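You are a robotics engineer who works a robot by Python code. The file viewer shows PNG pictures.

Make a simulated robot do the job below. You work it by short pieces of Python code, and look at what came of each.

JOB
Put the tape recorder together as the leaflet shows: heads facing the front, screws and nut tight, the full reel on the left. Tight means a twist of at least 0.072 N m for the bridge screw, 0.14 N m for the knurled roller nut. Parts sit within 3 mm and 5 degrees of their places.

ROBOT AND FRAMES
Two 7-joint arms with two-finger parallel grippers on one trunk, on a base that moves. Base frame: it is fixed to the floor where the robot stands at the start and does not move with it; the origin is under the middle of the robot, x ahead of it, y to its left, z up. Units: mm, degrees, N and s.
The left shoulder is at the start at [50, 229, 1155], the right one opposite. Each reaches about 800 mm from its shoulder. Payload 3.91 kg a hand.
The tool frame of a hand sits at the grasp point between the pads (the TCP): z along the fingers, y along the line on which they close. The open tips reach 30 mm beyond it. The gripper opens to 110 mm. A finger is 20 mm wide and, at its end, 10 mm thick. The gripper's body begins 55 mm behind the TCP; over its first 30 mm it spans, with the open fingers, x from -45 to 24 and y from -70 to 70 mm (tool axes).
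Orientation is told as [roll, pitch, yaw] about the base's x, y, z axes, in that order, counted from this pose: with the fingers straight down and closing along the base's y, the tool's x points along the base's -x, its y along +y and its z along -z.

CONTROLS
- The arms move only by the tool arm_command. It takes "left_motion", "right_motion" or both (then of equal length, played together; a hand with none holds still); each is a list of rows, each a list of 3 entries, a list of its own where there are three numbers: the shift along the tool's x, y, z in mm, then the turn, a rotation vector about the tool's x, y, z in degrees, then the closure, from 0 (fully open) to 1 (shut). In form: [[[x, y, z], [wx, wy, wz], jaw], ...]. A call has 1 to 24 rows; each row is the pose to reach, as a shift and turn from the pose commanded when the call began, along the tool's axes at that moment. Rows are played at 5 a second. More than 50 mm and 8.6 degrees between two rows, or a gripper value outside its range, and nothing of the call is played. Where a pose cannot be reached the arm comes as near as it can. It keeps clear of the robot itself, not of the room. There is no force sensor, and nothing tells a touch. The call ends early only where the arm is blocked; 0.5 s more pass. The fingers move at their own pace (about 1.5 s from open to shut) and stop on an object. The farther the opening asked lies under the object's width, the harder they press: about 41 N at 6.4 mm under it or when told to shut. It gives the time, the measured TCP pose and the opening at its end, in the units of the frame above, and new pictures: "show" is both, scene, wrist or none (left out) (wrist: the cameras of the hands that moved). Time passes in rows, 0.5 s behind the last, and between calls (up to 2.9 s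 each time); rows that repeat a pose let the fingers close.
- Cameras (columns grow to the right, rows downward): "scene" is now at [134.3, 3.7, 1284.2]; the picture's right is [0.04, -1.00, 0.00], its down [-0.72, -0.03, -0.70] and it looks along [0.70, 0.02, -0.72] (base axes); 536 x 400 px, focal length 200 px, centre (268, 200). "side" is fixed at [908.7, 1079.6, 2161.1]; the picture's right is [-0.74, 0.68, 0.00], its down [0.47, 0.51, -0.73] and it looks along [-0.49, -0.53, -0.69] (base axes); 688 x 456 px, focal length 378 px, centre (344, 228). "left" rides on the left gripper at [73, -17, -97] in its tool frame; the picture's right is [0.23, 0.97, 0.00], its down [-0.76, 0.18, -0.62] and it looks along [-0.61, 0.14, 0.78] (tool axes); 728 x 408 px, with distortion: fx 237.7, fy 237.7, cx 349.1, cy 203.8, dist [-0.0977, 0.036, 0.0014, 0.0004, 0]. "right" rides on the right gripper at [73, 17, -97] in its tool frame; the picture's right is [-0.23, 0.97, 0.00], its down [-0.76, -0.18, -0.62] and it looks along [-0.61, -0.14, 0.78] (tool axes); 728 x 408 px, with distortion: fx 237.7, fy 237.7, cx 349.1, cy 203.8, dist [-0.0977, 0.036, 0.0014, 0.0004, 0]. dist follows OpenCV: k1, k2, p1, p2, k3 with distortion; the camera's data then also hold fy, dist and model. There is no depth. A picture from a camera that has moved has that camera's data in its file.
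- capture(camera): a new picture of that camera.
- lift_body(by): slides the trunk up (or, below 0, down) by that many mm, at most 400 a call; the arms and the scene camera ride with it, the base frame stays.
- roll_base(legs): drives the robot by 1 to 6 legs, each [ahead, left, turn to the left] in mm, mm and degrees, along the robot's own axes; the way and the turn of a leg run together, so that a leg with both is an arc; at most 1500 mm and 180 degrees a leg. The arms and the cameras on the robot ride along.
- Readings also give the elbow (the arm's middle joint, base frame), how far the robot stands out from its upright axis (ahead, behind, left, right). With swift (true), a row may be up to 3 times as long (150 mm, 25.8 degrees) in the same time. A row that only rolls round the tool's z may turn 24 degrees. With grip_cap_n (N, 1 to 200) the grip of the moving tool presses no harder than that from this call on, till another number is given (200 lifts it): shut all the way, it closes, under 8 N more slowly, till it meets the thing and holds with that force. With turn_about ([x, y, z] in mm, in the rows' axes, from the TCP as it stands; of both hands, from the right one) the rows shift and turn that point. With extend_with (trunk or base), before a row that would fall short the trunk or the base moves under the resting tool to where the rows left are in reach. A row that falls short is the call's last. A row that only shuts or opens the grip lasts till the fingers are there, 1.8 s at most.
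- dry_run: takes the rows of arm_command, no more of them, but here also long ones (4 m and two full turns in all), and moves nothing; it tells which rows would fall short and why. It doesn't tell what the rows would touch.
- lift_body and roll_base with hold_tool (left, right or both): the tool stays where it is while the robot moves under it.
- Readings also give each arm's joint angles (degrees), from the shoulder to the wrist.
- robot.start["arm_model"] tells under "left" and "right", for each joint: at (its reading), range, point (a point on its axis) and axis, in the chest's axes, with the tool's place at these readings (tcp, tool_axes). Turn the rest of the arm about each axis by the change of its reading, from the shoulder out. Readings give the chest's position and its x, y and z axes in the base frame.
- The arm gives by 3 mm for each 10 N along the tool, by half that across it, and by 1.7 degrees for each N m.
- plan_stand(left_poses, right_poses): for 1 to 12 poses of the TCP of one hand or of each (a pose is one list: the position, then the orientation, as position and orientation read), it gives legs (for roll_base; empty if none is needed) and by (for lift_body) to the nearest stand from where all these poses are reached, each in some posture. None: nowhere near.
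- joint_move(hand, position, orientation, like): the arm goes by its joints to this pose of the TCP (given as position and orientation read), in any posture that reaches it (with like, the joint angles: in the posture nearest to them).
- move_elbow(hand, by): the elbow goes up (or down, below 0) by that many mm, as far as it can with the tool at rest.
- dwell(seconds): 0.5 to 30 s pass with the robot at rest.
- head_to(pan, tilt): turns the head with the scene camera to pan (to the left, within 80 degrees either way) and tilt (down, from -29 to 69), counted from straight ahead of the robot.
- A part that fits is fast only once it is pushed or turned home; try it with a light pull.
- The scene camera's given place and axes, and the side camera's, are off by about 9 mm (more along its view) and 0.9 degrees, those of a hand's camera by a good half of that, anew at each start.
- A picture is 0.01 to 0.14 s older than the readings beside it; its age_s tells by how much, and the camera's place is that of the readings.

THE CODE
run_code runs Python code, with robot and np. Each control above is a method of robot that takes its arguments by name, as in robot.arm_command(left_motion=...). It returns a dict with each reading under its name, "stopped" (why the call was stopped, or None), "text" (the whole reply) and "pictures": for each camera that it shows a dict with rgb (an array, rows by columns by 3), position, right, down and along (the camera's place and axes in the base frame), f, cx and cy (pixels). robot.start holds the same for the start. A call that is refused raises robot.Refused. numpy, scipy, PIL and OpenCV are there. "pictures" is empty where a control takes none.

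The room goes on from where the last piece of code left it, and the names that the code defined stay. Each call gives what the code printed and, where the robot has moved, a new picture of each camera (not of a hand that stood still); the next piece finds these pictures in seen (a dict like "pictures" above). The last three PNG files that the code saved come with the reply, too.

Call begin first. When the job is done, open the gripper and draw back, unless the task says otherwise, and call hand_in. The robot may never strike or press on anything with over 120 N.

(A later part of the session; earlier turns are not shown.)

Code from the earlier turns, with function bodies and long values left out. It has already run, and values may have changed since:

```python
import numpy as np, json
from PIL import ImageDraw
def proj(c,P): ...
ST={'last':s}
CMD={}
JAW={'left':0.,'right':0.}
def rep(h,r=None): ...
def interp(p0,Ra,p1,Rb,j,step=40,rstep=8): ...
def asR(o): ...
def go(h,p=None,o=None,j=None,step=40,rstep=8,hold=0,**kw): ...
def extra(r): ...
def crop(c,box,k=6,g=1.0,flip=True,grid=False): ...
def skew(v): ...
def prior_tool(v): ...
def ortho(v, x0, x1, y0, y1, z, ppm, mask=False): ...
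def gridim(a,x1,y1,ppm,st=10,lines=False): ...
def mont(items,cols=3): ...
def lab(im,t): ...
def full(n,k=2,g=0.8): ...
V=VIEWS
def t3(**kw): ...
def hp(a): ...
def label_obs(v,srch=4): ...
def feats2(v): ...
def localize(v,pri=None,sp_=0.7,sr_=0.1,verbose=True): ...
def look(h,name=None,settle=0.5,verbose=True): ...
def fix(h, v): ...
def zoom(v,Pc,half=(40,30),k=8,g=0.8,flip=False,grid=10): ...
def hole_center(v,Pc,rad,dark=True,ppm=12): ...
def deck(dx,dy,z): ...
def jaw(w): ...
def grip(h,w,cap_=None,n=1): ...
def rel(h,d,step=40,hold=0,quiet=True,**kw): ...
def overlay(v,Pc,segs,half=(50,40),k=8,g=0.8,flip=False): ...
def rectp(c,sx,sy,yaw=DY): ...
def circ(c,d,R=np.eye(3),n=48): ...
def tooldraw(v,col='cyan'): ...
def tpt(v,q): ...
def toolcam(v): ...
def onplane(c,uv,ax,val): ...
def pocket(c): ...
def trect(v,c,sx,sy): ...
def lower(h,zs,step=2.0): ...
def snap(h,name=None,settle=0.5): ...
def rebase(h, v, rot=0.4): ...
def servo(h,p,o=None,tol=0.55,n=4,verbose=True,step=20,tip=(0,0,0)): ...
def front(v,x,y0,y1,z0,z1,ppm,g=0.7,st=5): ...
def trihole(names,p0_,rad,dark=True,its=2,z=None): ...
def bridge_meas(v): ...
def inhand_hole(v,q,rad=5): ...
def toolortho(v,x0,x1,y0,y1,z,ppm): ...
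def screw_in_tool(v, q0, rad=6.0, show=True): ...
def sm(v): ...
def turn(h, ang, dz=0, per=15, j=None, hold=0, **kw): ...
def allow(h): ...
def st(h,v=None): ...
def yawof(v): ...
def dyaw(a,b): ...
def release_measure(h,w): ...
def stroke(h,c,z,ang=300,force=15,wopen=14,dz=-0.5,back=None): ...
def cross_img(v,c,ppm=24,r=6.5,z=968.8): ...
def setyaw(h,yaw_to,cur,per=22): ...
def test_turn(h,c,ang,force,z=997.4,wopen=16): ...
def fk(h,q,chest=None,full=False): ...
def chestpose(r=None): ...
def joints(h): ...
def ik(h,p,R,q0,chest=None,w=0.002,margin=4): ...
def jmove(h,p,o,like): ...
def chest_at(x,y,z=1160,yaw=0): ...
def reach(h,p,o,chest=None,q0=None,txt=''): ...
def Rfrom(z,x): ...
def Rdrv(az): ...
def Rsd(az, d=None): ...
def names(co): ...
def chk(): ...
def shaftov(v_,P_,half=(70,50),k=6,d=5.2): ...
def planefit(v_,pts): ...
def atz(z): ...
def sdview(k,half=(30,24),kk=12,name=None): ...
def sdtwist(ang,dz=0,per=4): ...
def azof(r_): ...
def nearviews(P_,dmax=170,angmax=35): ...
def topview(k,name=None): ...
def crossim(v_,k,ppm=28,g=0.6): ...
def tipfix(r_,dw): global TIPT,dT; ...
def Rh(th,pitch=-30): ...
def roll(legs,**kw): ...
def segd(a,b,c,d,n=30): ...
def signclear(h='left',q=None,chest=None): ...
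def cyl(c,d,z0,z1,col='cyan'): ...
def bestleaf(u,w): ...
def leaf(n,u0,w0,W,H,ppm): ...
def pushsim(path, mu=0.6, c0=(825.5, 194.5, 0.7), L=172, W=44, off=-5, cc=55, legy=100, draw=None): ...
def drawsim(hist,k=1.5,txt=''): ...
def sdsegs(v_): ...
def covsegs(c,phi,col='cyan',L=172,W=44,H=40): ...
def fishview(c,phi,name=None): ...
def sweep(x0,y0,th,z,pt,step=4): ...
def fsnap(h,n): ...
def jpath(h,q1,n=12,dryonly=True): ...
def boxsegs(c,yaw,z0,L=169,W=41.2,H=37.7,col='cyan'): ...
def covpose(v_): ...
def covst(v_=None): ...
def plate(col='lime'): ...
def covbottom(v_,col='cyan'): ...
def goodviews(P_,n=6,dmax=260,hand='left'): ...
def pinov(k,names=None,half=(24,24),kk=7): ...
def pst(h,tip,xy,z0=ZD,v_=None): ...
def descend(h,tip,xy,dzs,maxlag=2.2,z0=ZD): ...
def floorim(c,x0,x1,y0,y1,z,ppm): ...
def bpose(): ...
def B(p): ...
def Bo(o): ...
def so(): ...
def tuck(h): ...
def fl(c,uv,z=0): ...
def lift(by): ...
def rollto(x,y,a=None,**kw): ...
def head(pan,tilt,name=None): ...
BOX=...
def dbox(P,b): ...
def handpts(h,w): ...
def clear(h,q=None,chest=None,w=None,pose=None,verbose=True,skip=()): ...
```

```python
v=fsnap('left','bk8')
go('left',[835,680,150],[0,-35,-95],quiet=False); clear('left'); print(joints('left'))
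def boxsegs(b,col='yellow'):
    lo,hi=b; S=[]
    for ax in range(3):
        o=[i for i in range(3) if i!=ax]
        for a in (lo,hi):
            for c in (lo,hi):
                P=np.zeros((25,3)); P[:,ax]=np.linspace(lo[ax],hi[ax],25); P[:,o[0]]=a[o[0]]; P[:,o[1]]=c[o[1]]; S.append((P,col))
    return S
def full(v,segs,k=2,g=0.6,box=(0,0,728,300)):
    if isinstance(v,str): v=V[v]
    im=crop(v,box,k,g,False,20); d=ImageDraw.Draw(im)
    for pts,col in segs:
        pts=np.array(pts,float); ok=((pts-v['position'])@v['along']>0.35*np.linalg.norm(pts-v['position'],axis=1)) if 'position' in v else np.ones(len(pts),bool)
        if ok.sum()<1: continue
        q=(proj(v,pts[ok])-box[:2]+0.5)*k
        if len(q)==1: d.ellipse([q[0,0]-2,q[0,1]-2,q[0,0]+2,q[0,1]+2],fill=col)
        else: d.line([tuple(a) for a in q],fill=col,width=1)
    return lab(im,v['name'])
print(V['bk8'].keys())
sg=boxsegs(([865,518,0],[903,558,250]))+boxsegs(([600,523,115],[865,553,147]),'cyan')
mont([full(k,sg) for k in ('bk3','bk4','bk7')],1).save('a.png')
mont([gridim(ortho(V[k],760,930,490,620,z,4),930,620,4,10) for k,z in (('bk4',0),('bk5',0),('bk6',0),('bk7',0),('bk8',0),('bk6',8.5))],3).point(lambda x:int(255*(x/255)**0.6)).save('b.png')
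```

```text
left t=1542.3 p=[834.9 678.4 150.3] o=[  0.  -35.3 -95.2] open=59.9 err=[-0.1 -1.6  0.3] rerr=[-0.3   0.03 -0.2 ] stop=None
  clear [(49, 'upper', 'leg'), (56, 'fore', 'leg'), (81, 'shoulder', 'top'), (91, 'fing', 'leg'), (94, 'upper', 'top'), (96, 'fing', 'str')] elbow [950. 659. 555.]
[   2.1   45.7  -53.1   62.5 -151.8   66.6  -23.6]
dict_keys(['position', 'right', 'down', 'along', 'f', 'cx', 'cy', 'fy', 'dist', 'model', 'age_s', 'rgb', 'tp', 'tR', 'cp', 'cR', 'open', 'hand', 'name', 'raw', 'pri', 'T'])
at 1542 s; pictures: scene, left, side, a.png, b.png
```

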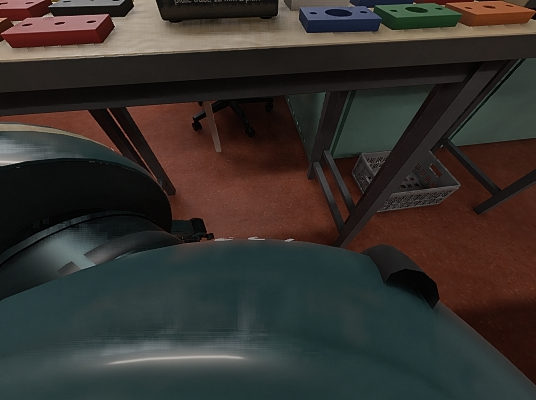

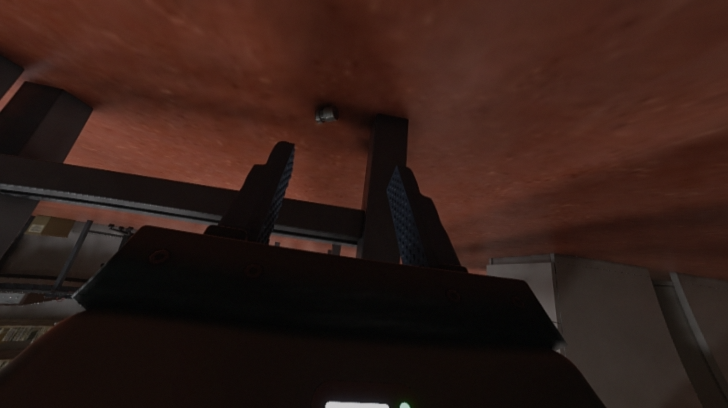

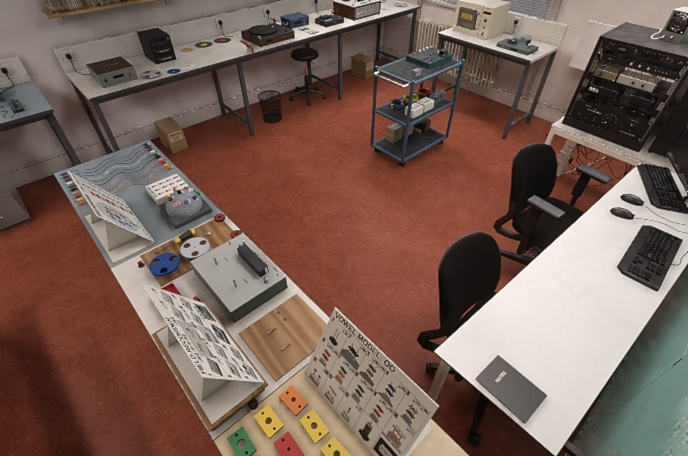

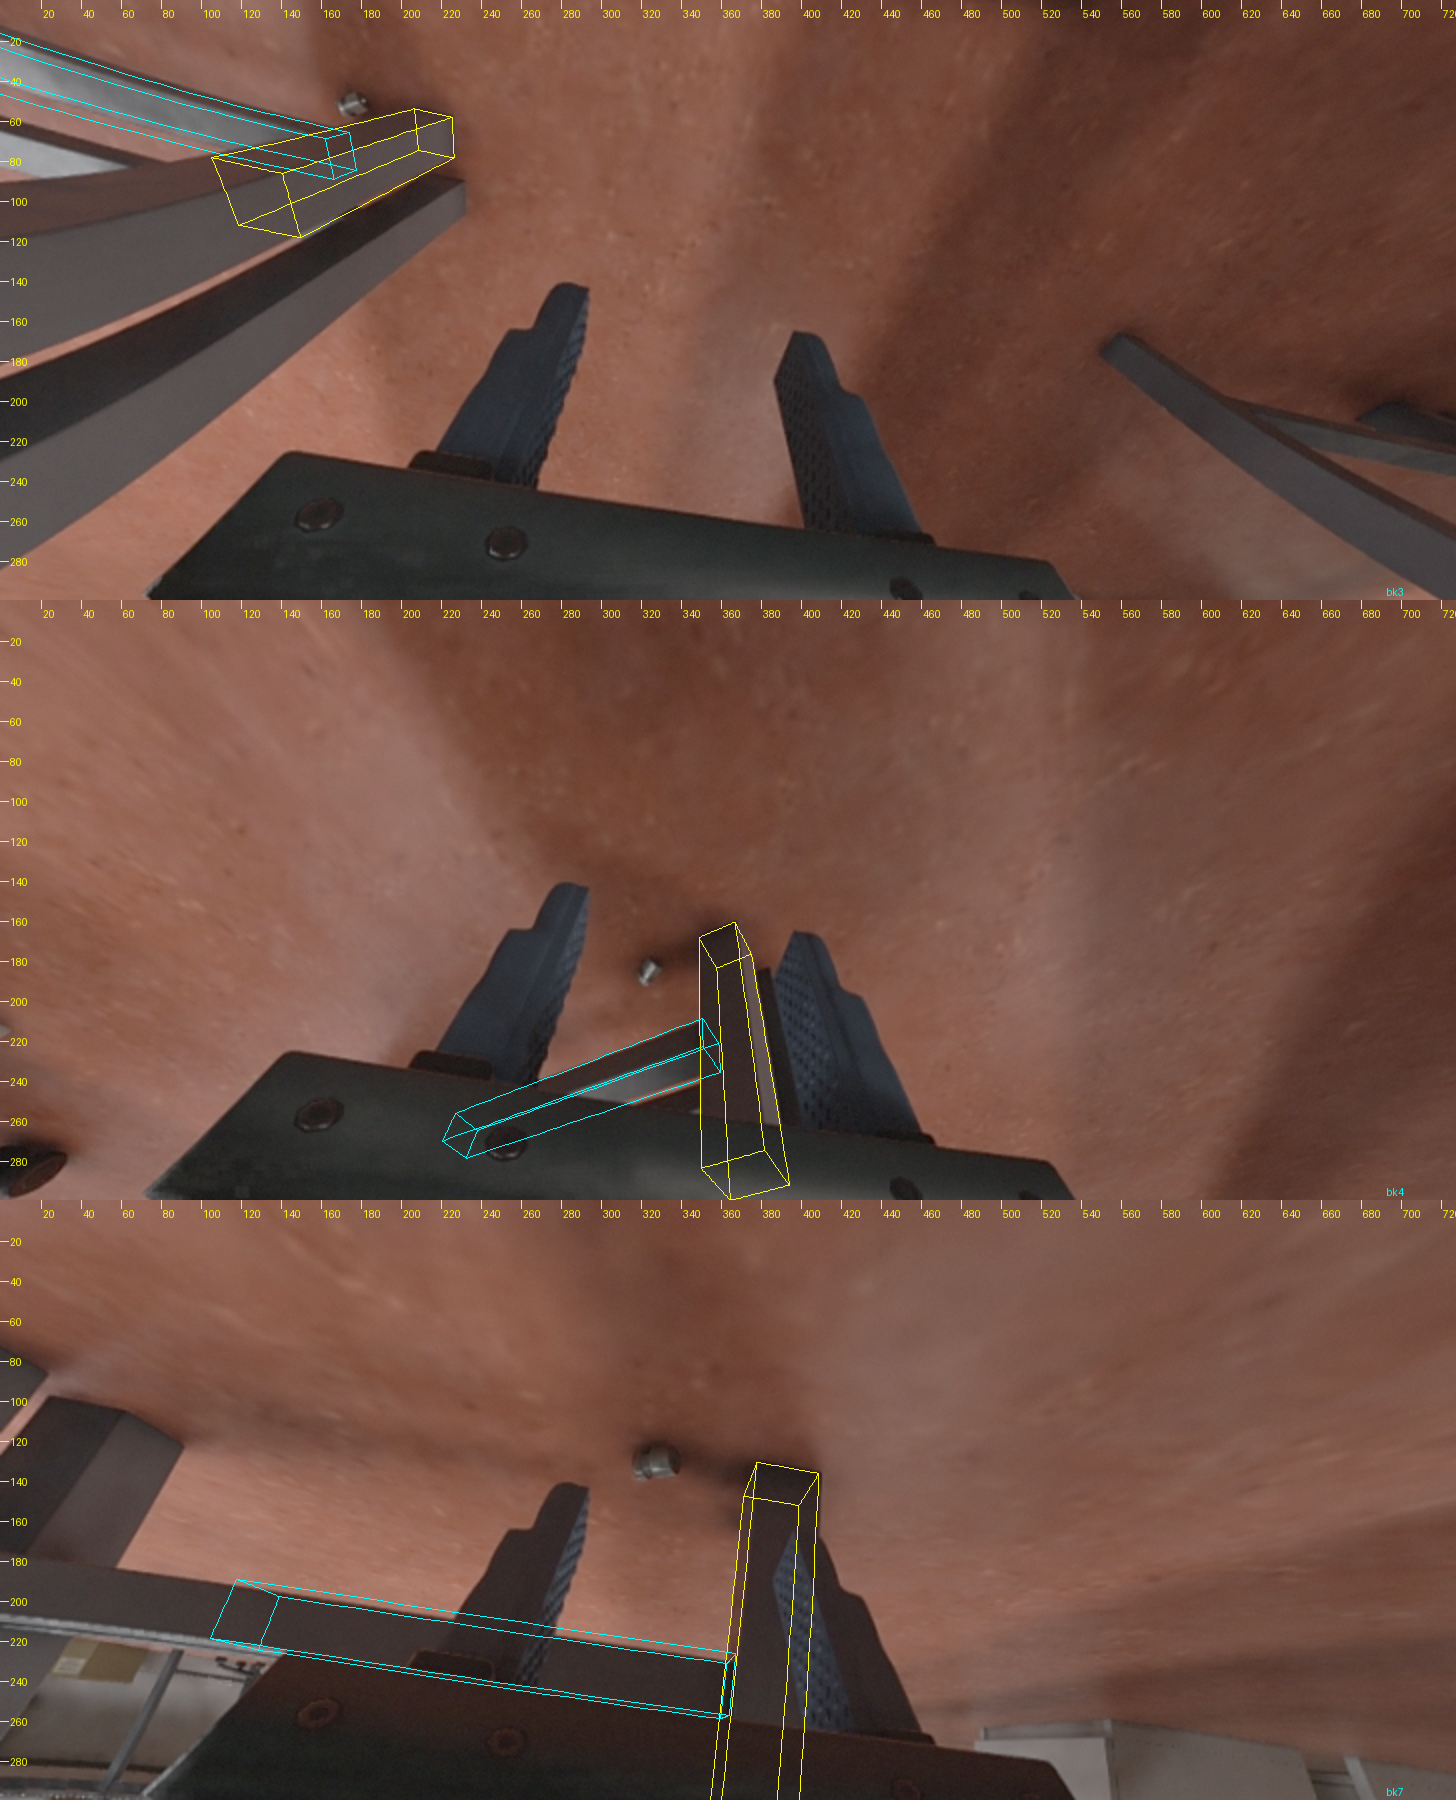

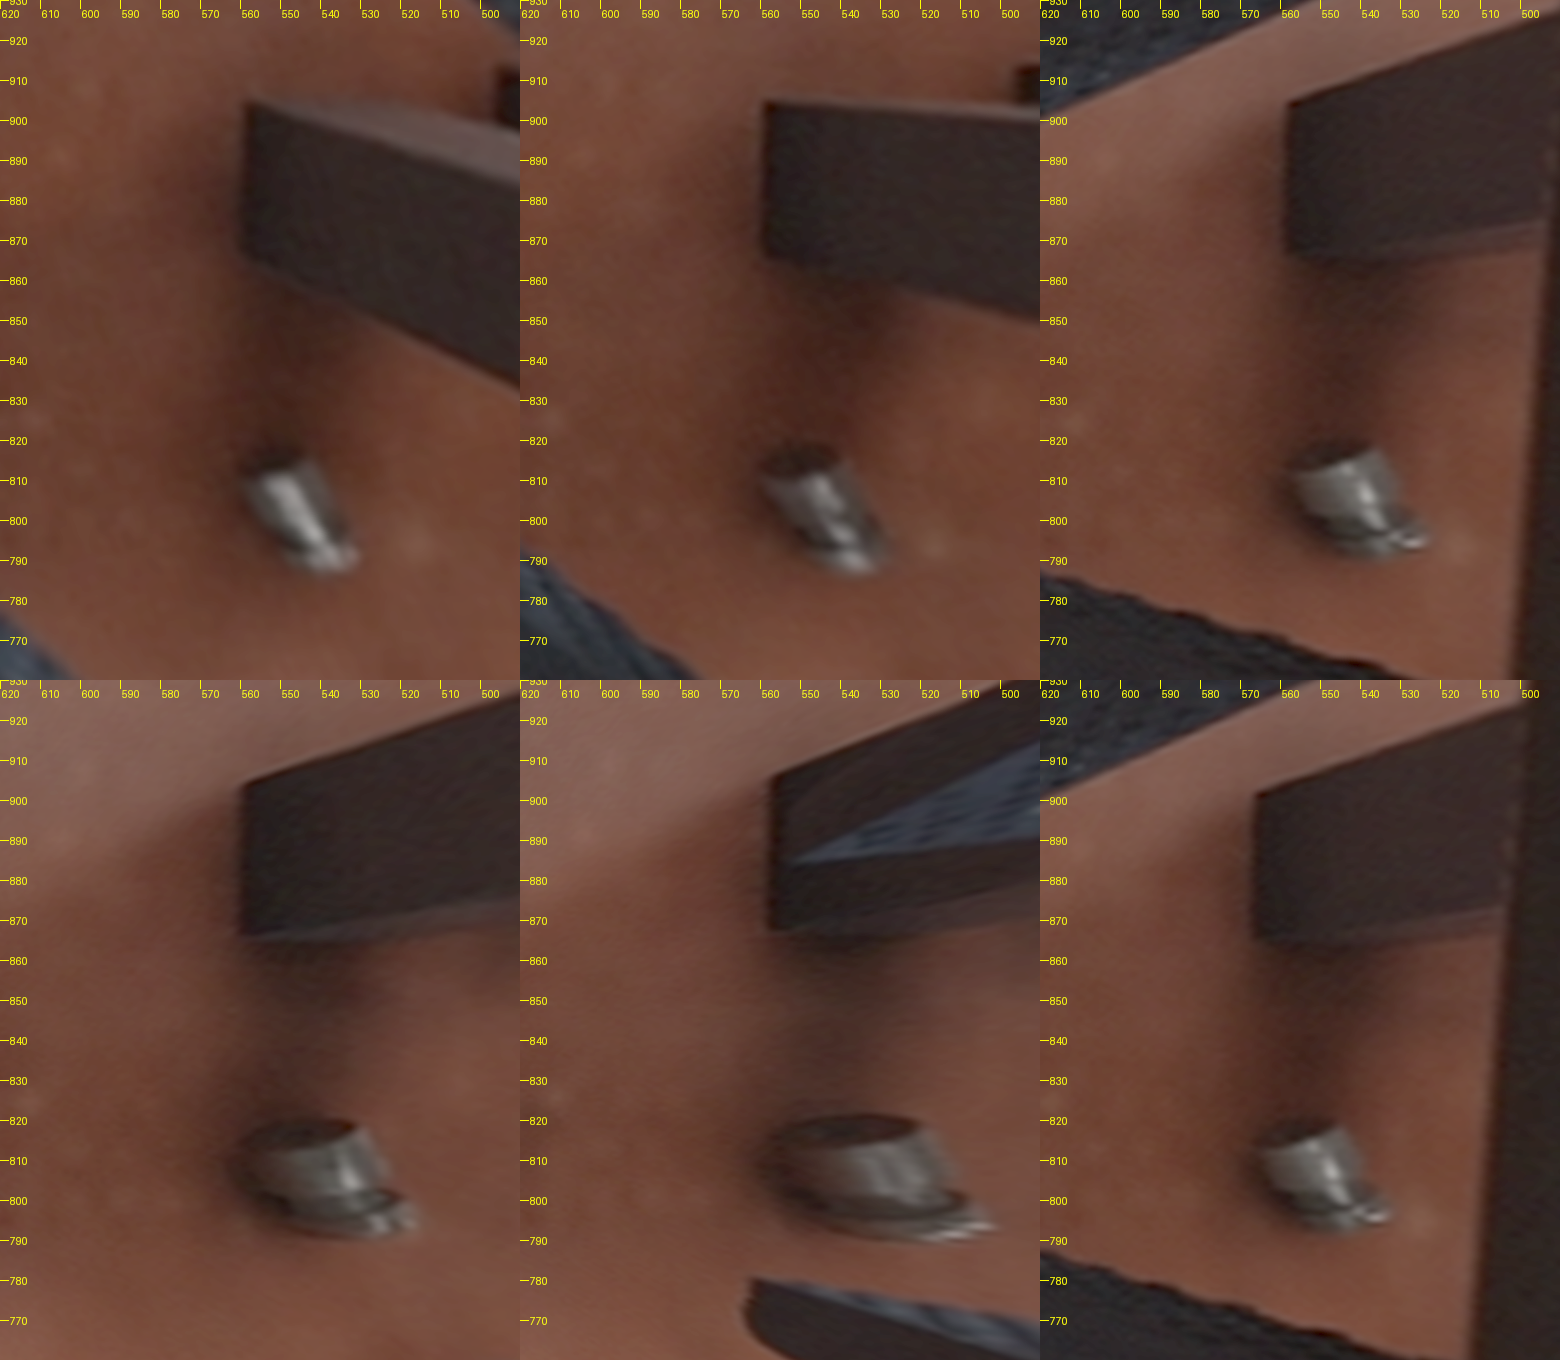

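```python
BOX['leg']=([866,519,0],[905,559,800]); BOX['str']=([440,524,120],[866,554,150]); BOX['leg2']=([874,457,0],[914,497,800])
rollto(1300,1020,140); clear('left')
go('left',B([200,350,200]),Bo([0,0,100]),quiet=False); clear('left'); print(joints('left'))
go('left',B([120,340,200]),Bo([0,0,90]),quiet=False); clear('left'); print(joints('left'))
go('right',B([60,-340,200]),Bo([0,0,-90]),quiet=False); print(joints('right')); so()
rollto(1320,950,180); clear('left')
lift(240); lift(220)
```

```text
None []
stands out [295.0, 295.0, 541.0, 467.0] base [1298.5, 1020.2, 139.9] chest [1298.2, 1020.4, 782.3]
  clear [(92, 'shoulder', 'top'), (104, 'upper', 'top'), (108, 'upper', 'apron'), (117, 'upper', 'leg'), (118, 'shoulder', 'apron'), (119, 'fing', 'floor')] elbow [961. 729. 555.]
left t=1545.4 p=[922.2 879.7 198.7] o=[   0.     0.1 -120.3] open=59.9 err=[ 2.13 -1.6  -1.3 ] rerr=[ 0.09 -0.05 -0.2 ] stop=None
  clear [(65, 'upper', 'leg'), (72, 'fore', 'leg'), (89, 'upper', 'apron'), (92, 'upper', 'top'), (92, 'shoulder', 'top'), (118, 'shoulder', 'apron')] elbow [952. 677. 608.]
[  -5.7   58.9  -54.3   96.  -144.7   46.2  -35.7]
EXTRA ["left hand out of reach, approached as far as the arm can: row 2 (row 2: the arm would meet the robot's body; short by 4.0 mm and 1.0 degrees)"]
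left t=1546.2 p=[962.1 854.6 199. ] o=[   0.     0.  -126.4] open=59.9 err=[-25.71  16.88  -1.  ] rerr=[ 0.  -0.   3.7] stop=None
Traceback (most recent call last):
  File "code209", line 4, in <module>
    go('left',B([120,340,200]),Bo([0,0,90]),quiet=False); clear('left'); print(joints('left'))
    ~~^^^^^^^^^^^^^^^^^^^^^^^^^^^^^^^^^^^^^^^^^^^^^^^^^^
  File "code3", line 45, in go
    return play(h,w,**kw)
  File "code7", line 15, in play
    rep(h); sync(h); raise RuntimeError('stopped: '+str(r['stopped']))
                     ^^^^^^^^^^^^^^^^^^^^^^^^^^^^^^^^^^^^^^^^^^^^^^^^^
RuntimeError: stopped: None
at 1546 s; pictures: scene, right, left, side
```

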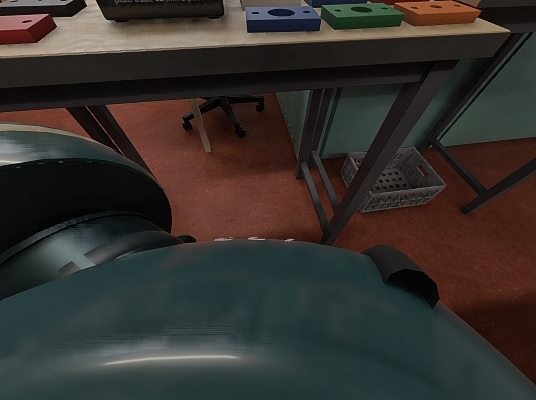

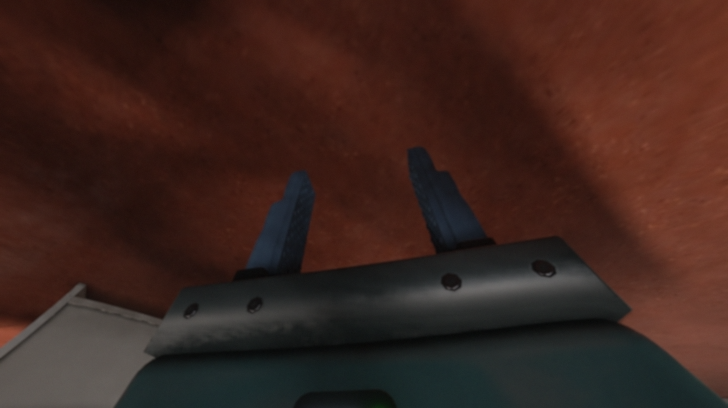

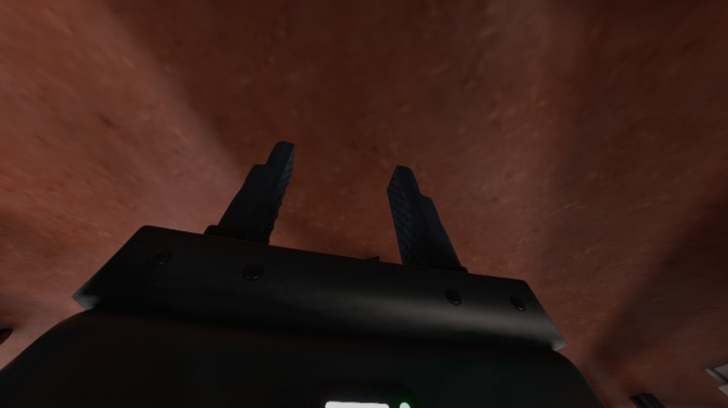

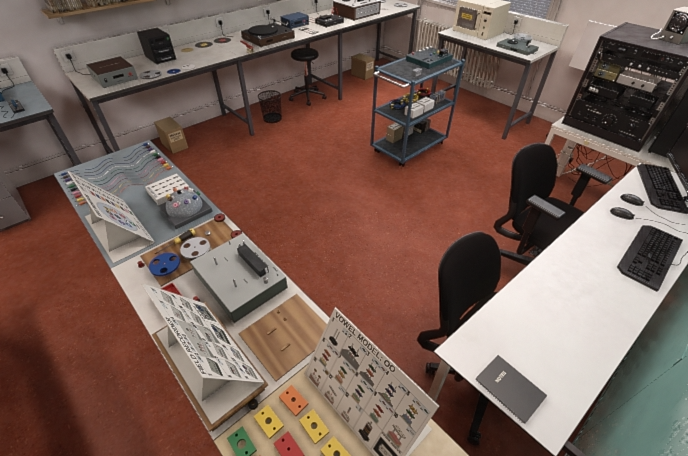

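```python
clear('left')
go('left',B([170,360,300]),Bo([0,0,90]),quiet=False); clear('left'); print(joints('left'))
rollto(1320,1000,180); clear('left')
r=robot.move_elbow(hand='left',by=-60); ST['last']=r; print(extra(r),joints('left'),r['left_elbow']); clear('left'); so()
```

```text
clear [(54, 'upper', 'leg'), (61, 'fore', 'leg'), (88, 'upper', 'apron'), (92, 'upper', 'top'), (92, 'shoulder', 'top'), (109, 'upper', 'leg2')] elbow [961. 661. 619.]
left t=1547.2 p=[938.7 853.3 302.4] o=[  -0.3    0.  -129.9] open=59.9 err=[ 2.02 -1.33  2.4 ] rerr=[0.19 0.23 0.2 ] stop=None
  clear [(15, 'upper', 'apron'), (24, 'fore', 'apron'), (25, 'upper', 'leg'), (32, 'fore', 'leg'), (38, 'upper', 'top'), (60, 'fore', 'top')] elbow [922. 644. 707.]
[ -12.    79.   -52.5  120.  -145.7   47.4  -32. ]
None []
stands out [295.0, 295.0, 597.0, 467.0] base [1319.6, 999.1, 179.4] chest [1318.9, 999.4, 783.3]
  clear [(174, 'body', 'leg'), (190, 'body', 'leg2'), (200, 'fore', 'leg'), (206, 'wrist', 'leg'), (208, 'fing', 'leg'), (218, 'fore', 'leg2')] elbow [1266.  470.  708.]
[] [ -44.2   59.1   -7.9  120.2 -144.2   60.8  -55.5] [1363.2, 503.7, 653.6]
  clear [(175, 'body', 'leg'), (191, 'body', 'leg2'), (201, 'fore', 'leg'), (208, 'wrist', 'leg'), (209, 'fing', 'leg'), (219, 'fore', 'leg2')] elbow [1363.  506.  653.]
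stands out [295.0, 295.0, 567.0, 467.0] base [1319.6, 999.0, 179.4] chest [1319.5, 1000.2, 782.2]
at 1551 s; pictures: scene, right, left, side
```

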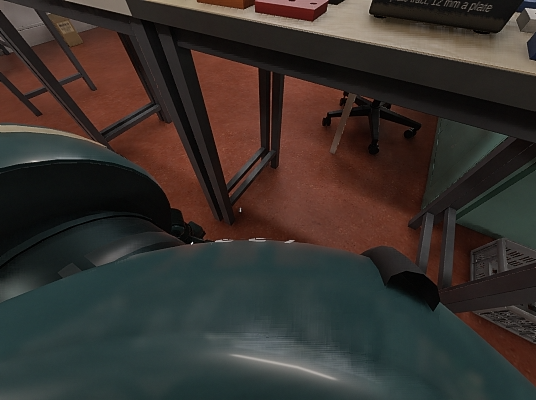

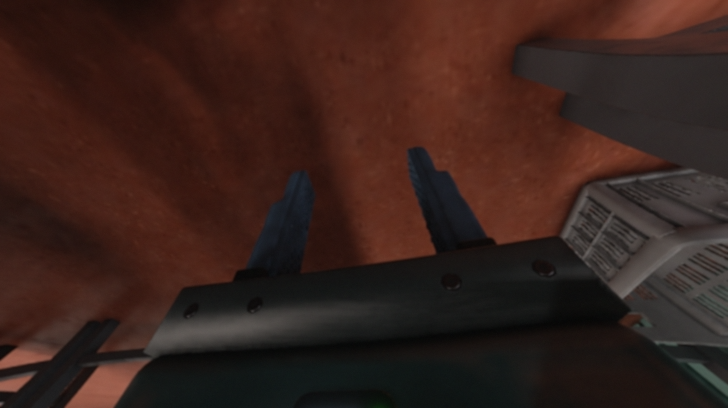

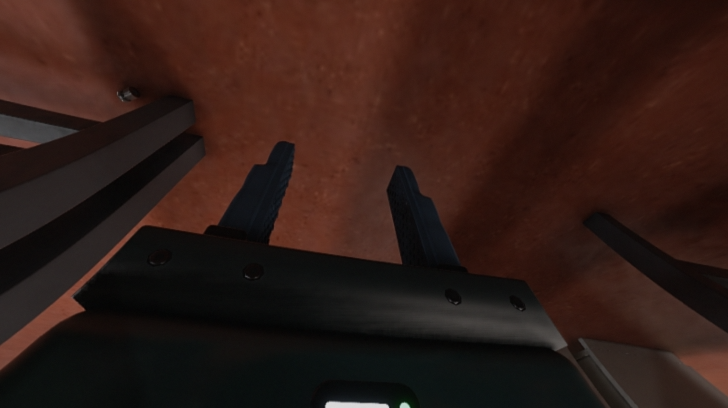

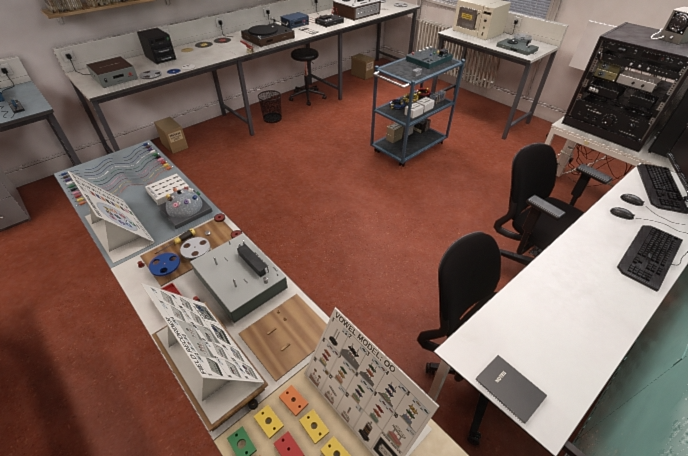

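```python
lift(230); lift(200)
cz=ST['last']['chest position'][2]
go('right',B([60,-330,cz-560]),Bo([0,0,-90]),quiet=False); print(joints('right'))
rollto(1320,-70,180)
go('left',B([230,360,cz-300]),Bo([0,0,110]),quiet=False); print(joints('left'),ST['last']['left_elbow'])
go('left',B([330,330,1100]),Bo([0,0,130]),quiet=False); print(joints('left'),ST['last']['left_elbow']); so()
c=head(0,45,'h8')
```

```text
None [] [-233.0, 270.0]
stands out [295.0, 295.0, 567.0, 467.0] base [1319.6, 999.0, 179.4] chest [1318.7, 998.5, 1011.8]
None [] [-433.0, 70.0]
stands out [295.0, 295.0, 567.0, 467.0] base [1319.6, 999.0, 179.4] chest [1319.8, 998.1, 1212.3]
right t=1559.2 p=[1263.3 1328.7  652.7] o=[-0.2  0.1 89.4] open=59.7 err=[ 0.24 -0.91  0.4 ] rerr=[-0.1 -0.2  0. ] stop=None
[ -54.9   25.3    0.5  109.9 -161.5   54.   -80.3]
None []
stands out [295.0, 295.0, 567.0, 423.0] base [1327.0, -70.9, -179.3] chest [1326.6, -68.2, 1212.4]
left t=1570.4 p=[1102.4 -433.3  911.4] o=[  0.1   0.3 -69.5] open=59.9 err=[ 0.98  0.38 -0.9 ] rerr=[ 0.32  0.01 -0.2 ] stop=None
[ -47.7   63.9   29.   139.4 -117.3   89.6  -37.2] [1366.7, -579.9, 1113.0]
left t=1572.0 p=[1001.5 -403.7 1100. ] o=[  0.1   0.2 -49.4] open=59.9 err=[0.44 1.21 0.  ] rerr=[ 0.22  0.05 -0.1 ] stop=None
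[-23.5 104.2  34.2 127.  -73.6  89.9  -6.2] [1232.6, -594.0, 1283.9]
stands out [415.0, 295.0, 596.0, 423.0] base [1327.0, -70.9, -179.3] chest [1326.2, -67.9, 1211.2]
at 1573 s; pictures: scene, right, left, side
```

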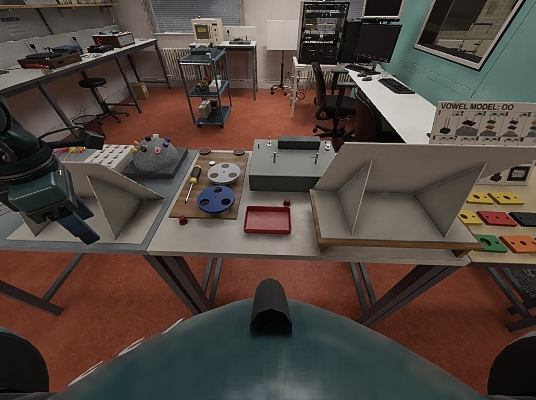

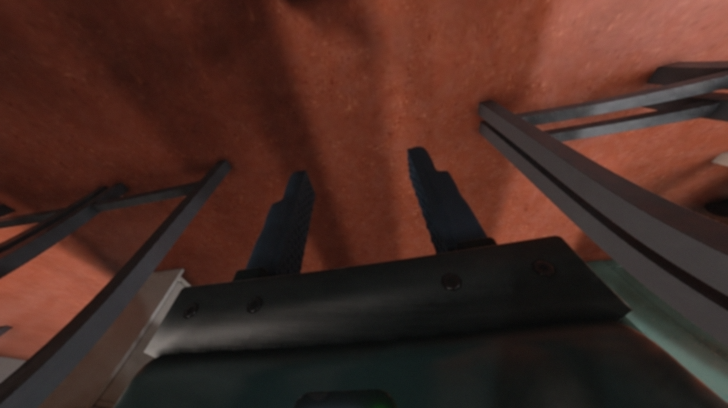

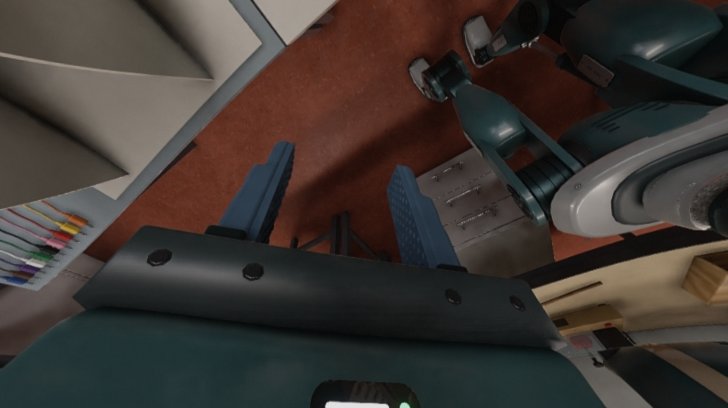

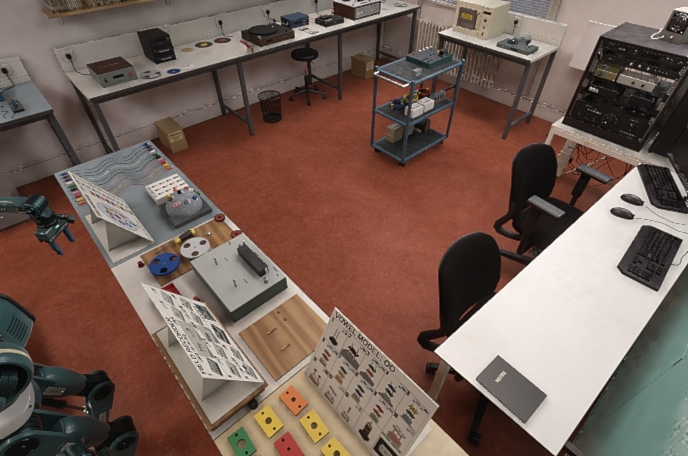

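```python
BOX['eeg']=([700,-900,850],[900,-467,1160]); BOX['leafl']=([711,63,850],[910,508,1160]); BOX['ours']=([375,-1410,785],[925,508,850]); BOX['deck']=([401,-143,850],[662,192,980])
go('left',B([330,120,1130]),Bo([0,0,130]),quiet=False); print(joints('left')); clear('left')
q,e=ik('left',B([330,120,1130]),Bo([0,0,130]),[100,55,-85,120,-80,100,0],w=0.01); print(q,e); clear('left',q)
q0=joints('left')
for k in range(0,11,2):
    qq=q0+(q-q0)*k/10; print(np.round(fk('left',qq)[0]),end=' '); clear('left',qq)
```

```text
left t=1575.0 p=[1000.  -194.6 1130.2] o=[  0.    0.2 -49.5] open=59.9 err=[1.51 0.32 0.2 ] rerr=[ 0.15  0.13 -0.2 ] stop=None
[-42.  144.3  60.8 125.  -56.7  72.3  23.7]
  clear [(195, 'cam', 'leafl'), (209, 'body', 'eeg'), (229, 'fore', 'eeg'), (234, 'body', 'leafl'), (234, 'wrist', 'leafl'), (247, 'fing', 'eeg')] elbow [1100. -467. 1400.]
[105.43  41.03 -83.97 124.57 -71.13  96.45  35.25] 0.001711120103729019
  clear [(126, 'upper', 'eeg'), (133, 'fore', 'eeg'), (196, 'cam', 'leafl'), (208, 'body', 'eeg'), (233, 'body', 'leafl'), (234, 'wrist', 'leafl')] elbow [1045. -489. 1280.]
[1000. -195. 1130.]   clear [(195, 'cam', 'leafl'), (209, 'body', 'eeg'), (229, 'fore', 'eeg'), (234, 'body', 'leafl'), (234, 'wrist', 'leafl'), (247, 'fing', 'eeg')] elbow [1100. -467. 1400.]
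[ 978. -346. 1176.]   clear [(101, 'fing', 'eeg'), (107, 'body', 'eeg'), (142, 'wrist', 'eeg'), (152, 'cam', 'eeg'), (203, 'fore', 'eeg'), (299, 'fing', 'ours')] elbow [1228. -551. 1385.]
[ 996. -403. 1159.]   clear [(83, 'fing', 'eeg'), (84, 'body', 'eeg'), (93, 'cam', 'eeg'), (106, 'wrist', 'eeg'), (168, 'fore', 'eeg'), (277, 'fing', 'ours')] elbow [1286. -600. 1286.]
[ 988. -350. 1129.]   clear [(63, 'body', 'eeg'), (70, 'cam', 'eeg'), (85, 'wrist', 'eeg'), (91, 'fing', 'eeg'), (120, 'fore', 'eeg'), (240, 'fing', 'ours')] elbow [1236. -604. 1191.]
[ 986. -251. 1128.]   clear [(115, 'fore', 'eeg'), (130, 'body', 'eeg'), (151, 'wrist', 'eeg'), (164, 'upper', 'eeg'), (167, 'fing', 'eeg'), (178, 'cam', 'eeg')] elbow [1124. -565. 1184.]
[ 998. -195. 1130.]   clear [(126, 'upper', 'eeg'), (133, 'fore', 'eeg'), (196, 'cam', 'leafl'), (208, 'body', 'eeg'), (233, 'body', 'leafl'), (234, 'wrist', 'leafl')] elbow [1045. -489. 1280.]
at 1575 s; pictures: scene, left, side
```

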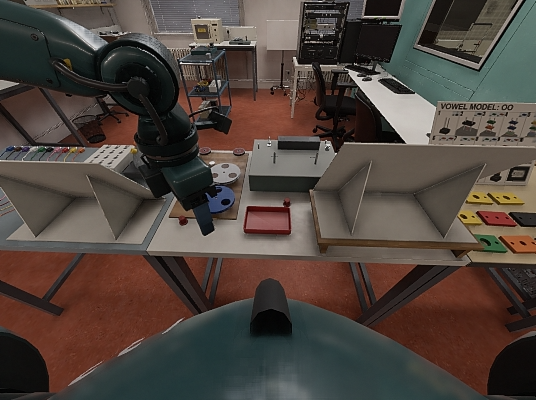

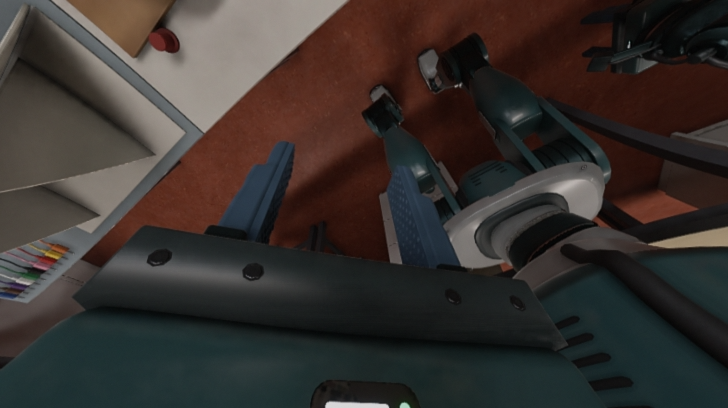

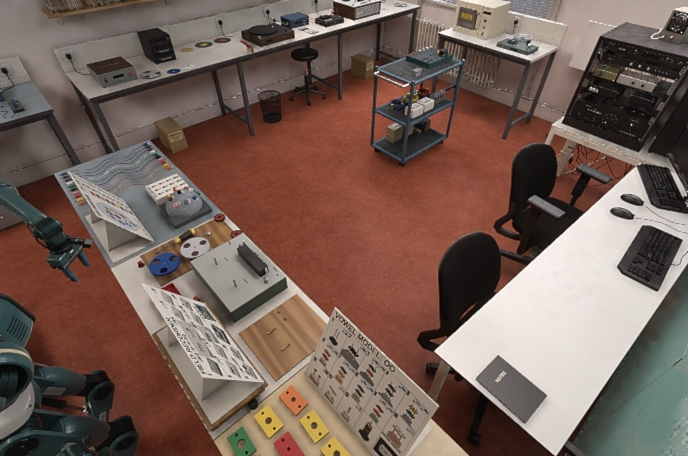

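```python
r=robot.move_elbow(hand='left',by=-250); ST['last']=r; print(extra(r),joints('left'),r['left_elbow']); clear('left'); rep('left')
lift(60)
print(joints('left'))
```

```text
['left hand out of reach, approached as far as the arm can: row 1'] [-66.  138.5  86.5 125.3 -68.3  89.6  33. ] [1056.3, -492.0, 1312.8]
  clear [(155, 'upper', 'eeg'), (158, 'fore', 'eeg'), (195, 'cam', 'leafl'), (207, 'body', 'eeg'), (233, 'body', 'leafl'), (233, 'wrist', 'leafl')] elbow [1056. -491. 1311.]
left t=1576.2 p=[1000.  -195.1 1129.3] o=[  0.1   0.3 -49.5] open=59.9 err=[ 1.51 -0.18 -0.7 ] rerr=[ 0.29  0.12 -0.2 ] stop=None
None [] [-492.0, 11.0]
stands out [415.0, 295.0, 479.0, 423.0] base [1327.0, -70.9, -179.3] chest [1325.9, -68.4, 1273.0]
[-65.9 138.6  86.6 125.1 -68.1  89.8  32.9]
at 1578 s; pictures: scene, right, left, side
```

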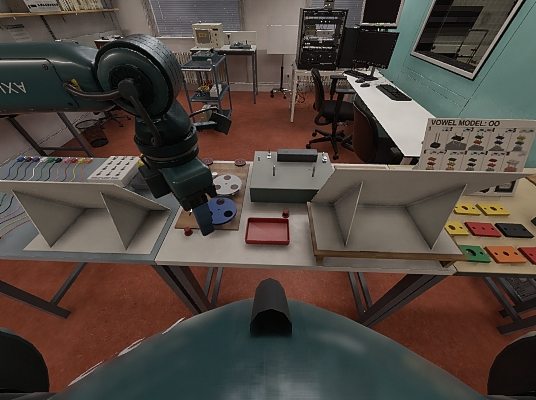

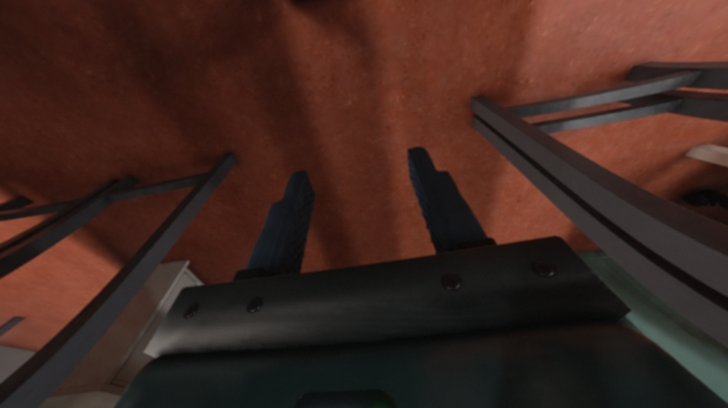

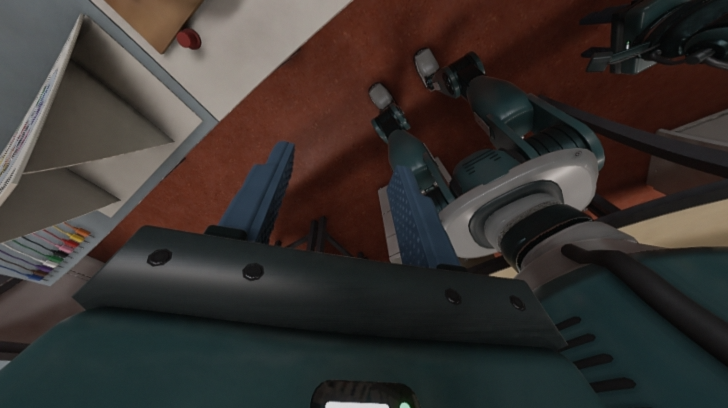

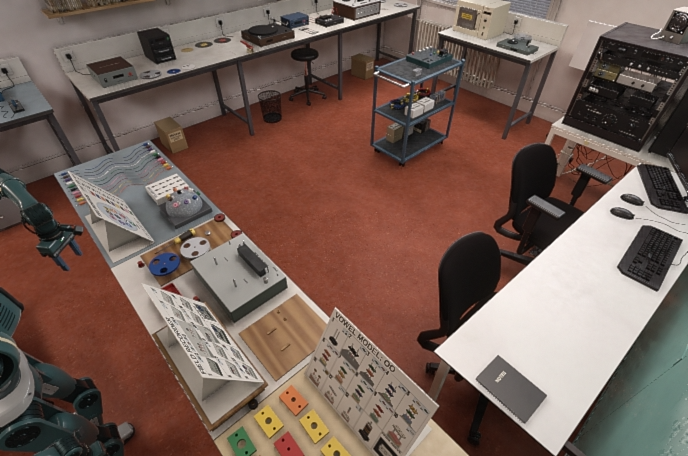

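```python
go('left',CMD['left'][0]+[0,0,90],quiet=False); print(joints('left'))
P_=CMD['left'][0].copy(); R_=CMD['left'][1]
q,e=ik('left',P_,R_,[105,45,-85,120,-75,100,30],w=0.01); print(q,e)
q0=joints('left')
for k in range(0,11,2):
    qq=q0+(q-q0)*k/10; print(np.round(fk('left',qq)[0]),end=' '); clear('left',qq)
jmove('left',P_,R_,q); clear('left')
```

```text
left t=1578.5 p=[ 997.8 -196.1 1279.1] o=[  0.    0.3 -49.5] open=59.9 err=[-2.  -0.9 -0.9] rerr=[ 0.14 -0.01 -0.  ] stop=None
[-47.7 140.8  82.  115.9 -52.5  93.   25.2]
[114.38  38.54 -77.38 116.25 -59.78 105.    33.79] 0.0006651681001414571
[ 998. -195. 1281.]   clear [(267, 'fing', 'eeg'), (267, 'fing', 'leafl'), (270, 'body', 'eeg'), (276, 'upper', 'eeg'), (279, 'cam', 'leafl'), (283, 'fore', 'eeg')] elbow [1092. -481. 1441.]
[ 989. -350. 1321.]   clear [(170, 'fing', 'eeg'), (234, 'body', 'eeg'), (254, 'wrist', 'eeg'), (274, 'cam', 'eeg'), (321, 'fore', 'eeg'), (341, 'upper', 'eeg')] elbow [1225. -558. 1433.]
[1011. -424. 1298.]   clear [(137, 'fing', 'eeg'), (198, 'body', 'eeg'), (218, 'wrist', 'eeg'), (230, 'cam', 'eeg'), (292, 'fore', 'eeg'), (345, 'upper', 'eeg')] elbow [1282. -602. 1335.]
[ 993. -381. 1265.]   clear [(119, 'fing', 'eeg'), (136, 'body', 'eeg'), (171, 'wrist', 'eeg'), (175, 'cam', 'eeg'), (221, 'fore', 'eeg'), (273, 'upper', 'eeg')] elbow [1223. -602. 1248.]
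[ 983. -273. 1272.]   clear [(171, 'upper', 'eeg'), (173, 'body', 'eeg'), (173, 'fore', 'eeg'), (193, 'fing', 'eeg'), (213, 'wrist', 'eeg'), (240, 'cam', 'eeg')] elbow [1110. -558. 1263.]
[1000. -195. 1280.]   clear [(206, 'upper', 'eeg'), (213, 'fore', 'eeg'), (267, 'fing', 'eeg'), (267, 'fing', 'leafl'), (271, 'body', 'eeg'), (279, 'cam', 'leafl')] elbow [1051. -478. 1382.]
[]
left t=1584.3 p=[ 998.7 -194.2 1280. ] o=[ -0.3   0.2 -49.6] open=59.9 err=[-1.1  1.   0. ] rerr=[-0.13  0.15 -0.1 ] stop=None
[112.   38.2 -74.9 116.3 -60.9 106.6  34.6] [1045.6, -478.2, 1371.3]
  clear [(198, 'upper', 'eeg'), (205, 'fore', 'eeg'), (266, 'fing', 'eeg'), (267, 'fing', 'leafl'), (270, 'body', 'eeg'), (279, 'cam', 'leafl')] elbow [1046. -477. 1375.]
at 1584 s; pictures: scene, left, side
```

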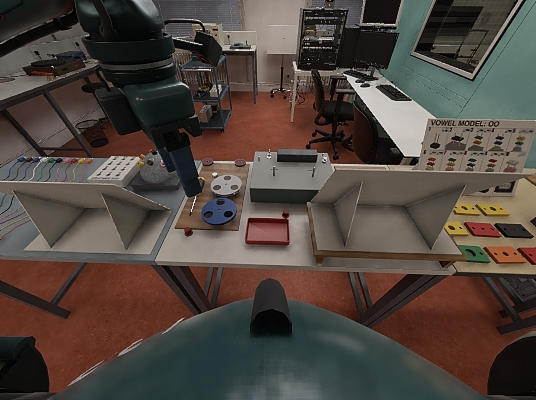

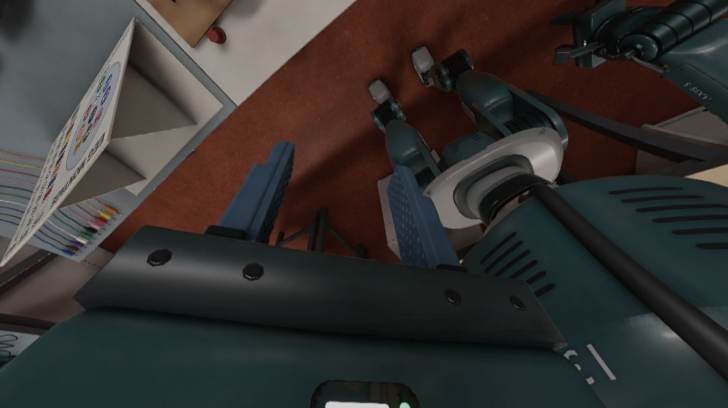

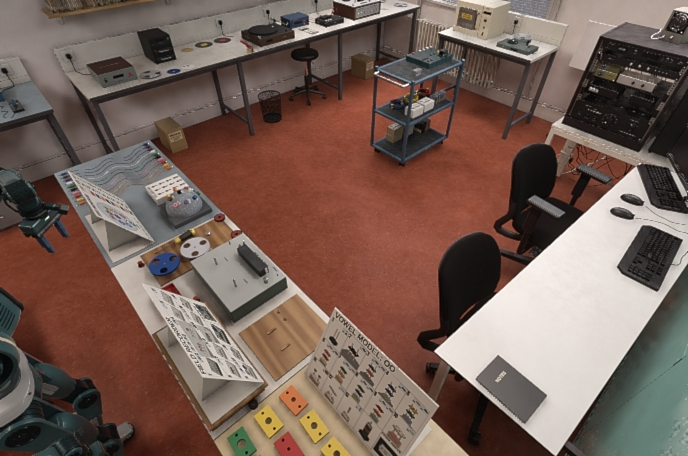

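```python
for bx,by,yaw,z in ((1165,-60,145,1250),(1165,-20,145,1220),(1180,-60,135,1230),(1165,-40,140,1200)):
    ch=chest_at(bx,by,z,yaw); print(bx,by,yaw,z,'shoulder',np.round(ch[0]+ch[1]@[50,229,0]))
    for P_,o_ in (([550,-372,890],[0,-30,-1]),([550,-372,980],[0,-30,-1]),([700,-250,1100],[0,-15,-1])):
        q,e=ik('left',np.array(P_,float),o_,[80,60,-80,50,-80,100,20],ch,w=0.01); print('  ',P_,np.round(q),'%.1f'%e,end=''); clear('left',q,ch,skip=[(k,'ours') for k in ('fing','body','cam','wrist')])
```

```text
1165 -60 145 1250 shoulder [ 993. -219. 1250.]
   [550, -372, 890] [ 59.  65. -86.  36. -77.  96.   2.] 0.0  clear [(38, 'upper', 'eeg'), (44, 'fore', 'eeg'), (139, 'fing', 'eeg'), (142, 'body', 'eeg'), (150, 'fore', 'ours'), (158, 'body', 'deck')] elbow [ 731. -368. 1174.]
   [550, -372, 980] [ 71.  74. -86.  51. -80. 105.   9.] 0.0  clear [(24, 'upper', 'eeg'), (28, 'fore', 'eeg'), (139, 'fing', 'eeg'), (142, 'body', 'eeg'), (162, 'body', 'deck'), (174, 'wrist', 'eeg')] elbow [ 745. -403. 1218.]
   [700, -250, 1100] [ 83.  98. -77. 119. -74. 103.  57.] 0.0  clear [(35, 'upper', 'eeg'), (43, 'fore', 'eeg'), (117, 'fing', 'deck'), (147, 'body', 'eeg'), (171, 'body', 'deck'), (171, 'fing', 'eeg')] elbow [ 834. -486. 1258.]
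1165 -20 145 1220 shoulder [ 993. -179. 1220.]
   [550, -372, 890] [ 62.  69. -86.  35. -78.  99.  -3.] 0.0  clear [(63, 'upper', 'eeg'), (66, 'fore', 'eeg'), (139, 'fing', 'eeg'), (142, 'body', 'eeg'), (150, 'fore', 'ours'), (158, 'body', 'deck')] elbow [ 736. -342. 1158.]
   [550, -372, 980] [ 74.  77. -86.  47. -83. 109.   3.] 0.0  clear [(39, 'upper', 'eeg'), (44, 'fore', 'eeg'), (139, 'fing', 'eeg'), (142, 'body', 'eeg'), (162, 'body', 'deck'), (174, 'wrist', 'eeg')] elbow [ 751. -373. 1197.]
   [700, -250, 1100] [ 85. 103. -73. 117. -72. 109.  51.] 0.0  clear [(9, 'upper', 'eeg'), (16, 'fore', 'eeg'), (117, 'fing', 'deck'), (147, 'body', 'eeg'), (171, 'body', 'deck'), (171, 'fing', 'eeg')] elbow [ 859. -459. 1231.]
1180 -60 135 1230 shoulder [ 983. -187. 1230.]
   [550, -372, 890] [ 54.  79. -90.  41. -66.  93.  -0.] 0.0  clear [(53, 'upper', 'eeg'), (56, 'fore', 'eeg'), (139, 'fing', 'eeg'), (142, 'body', 'eeg'), (150, 'fore', 'ours'), (158, 'body', 'deck')] elbow [ 725. -355. 1185.]
   [550, -372, 980] [ 70.  89. -89.  52. -75. 104.   6.] 0.0  clear [(39, 'upper', 'eeg'), (41, 'fore', 'eeg'), (139, 'fing', 'eeg'), (142, 'body', 'eeg'), (162, 'body', 'deck'), (174, 'wrist', 'eeg')] elbow [ 745. -387. 1221.]
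   [700, -250, 1100] [ 84. 114. -75. 119. -71. 106.  52.] 0.0  clear [(25, 'upper', 'eeg'), (32, 'fore', 'eeg'), (117, 'fing', 'deck'), (147, 'body', 'eeg'), (171, 'body', 'deck'), (171, 'fing', 'eeg')] elbow [ 853. -468. 1247.]
1165 -40 140 1200 shoulder [ 979. -183. 1200.]
   [550, -372, 890] [ 62.  80. -89.  47. -73.  97.   3.] 0.0  clear [(34, 'upper', 'eeg'), (41, 'fore', 'eeg'), (139, 'fing', 'eeg'), (142, 'body', 'eeg'), (150, 'fore', 'ours'), (158, 'body', 'deck')] elbow [ 735. -371. 1165.]
   [550, -372, 980] [ 75.  86. -85.  55. -81. 111.   8.] 0.0  clear [(18, 'upper', 'eeg'), (25, 'fore', 'eeg'), (139, 'fing', 'eeg'), (142, 'body', 'eeg'), (162, 'body', 'deck'), (174, 'wrist', 'eeg')] elbow [ 751. -394. 1191.]
   [700, -250, 1100] [ 82. 109. -67. 119. -68. 111.  54.] 0.0  clear [(-3, 'upper', 'eeg'), (4, 'fore', 'eeg'), (117, 'fing', 'deck'), (147, 'body', 'eeg'), (171, 'body', 'deck'), (171, 'fing', 'eeg')] elbow [ 850. -465. 1219.]
at 1584 s; pictures: none, as the robot has not moved
```

```python
def sgo(h,p,o=None,j=None,step=40,rstep=10,minc=25,skip=(),verbose=True):
    p0,Ra=CMD[h]; Rb=Ra if o is None else asR(o); j=JAW[h] if j is None else j
    w=interp(p0,Ra,np.array(p,float),Rb,j,step,rstep); prev=clear(h,verbose=False,skip=skip)[0][0]
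    for k,(pp,RR,jj) in enumerate(w):
        go(h,pp,RR,j=jj,quiet=True); c_=clear(h,verbose=False,skip=skip)[0]
        if k<len(w)-1 and min(c_[0],2*c_[0]-prev)<minc and c_[0]<prev-0.5:
            clear(h,skip=skip); rep(h); raise RuntimeError(f'too near {c_}')
        prev=c_[0]
    if verbose: rep(h); print('  ',joints(h),end=''); clear(h,skip=skip)
sgo('left',[780,-270,1260],[0,0,-20])
rollto(1230,-25,145,hold_tool='left'); rep('left'); print(joints('left')); clear('left'); clear('right')
```

```text
left t=1589.5 p=[ 781.4 -271.3 1258.6] o=[  0.1  -0.1 -20.3] open=59.9 err=[ 1.4 -1.3 -1.4] rerr=[ 0.06 -0.13 -0.3 ] stop=None
   [111.1  29.5 -93.1  67.1 -75.6 103.9  18. ]  clear [(170, 'fing', 'eeg'), (184, 'upper', 'eeg'), (190, 'fore', 'eeg'), (192, 'body', 'eeg'), (231, 'wrist', 'eeg'), (256, 'cam', 'eeg')] elbow [1020. -436. 1373.]
None ['cut short: leg 2']
stands out [447.0, 295.0, 590.0, 424.0] base [1231.8, -22.0, 161.6] chest [1230.8, -20.8, 1271.1]
left t=1595.1 p=[ 781.3 -271.7 1258.3] o=[  0.2   0.1 -20.2] open=59.9 err=[0. 0. 0.] rerr=[0. 0. 0.] stop=None
[120.2  78.2 -89.2 111.3 -72.  115.4  35.7]
  clear [(98, 'upper', 'eeg'), (105, 'fore', 'eeg'), (171, 'fing', 'eeg'), (191, 'body', 'eeg'), (231, 'wrist', 'eeg'), (256, 'cam', 'eeg')] elbow [ 947. -483. 1313.]
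  clear [(279, 'body', 'ours'), (279, 'shoulder', 'leafl'), (286, 'cam', 'ours'), (296, 'body', 'leafl'), (301, 'fore', 'ours'), (301, 'cam', 'leafl')] elbow [1505.  269. 1094.]
at 1595 s; pictures: scene, right, left, side
```

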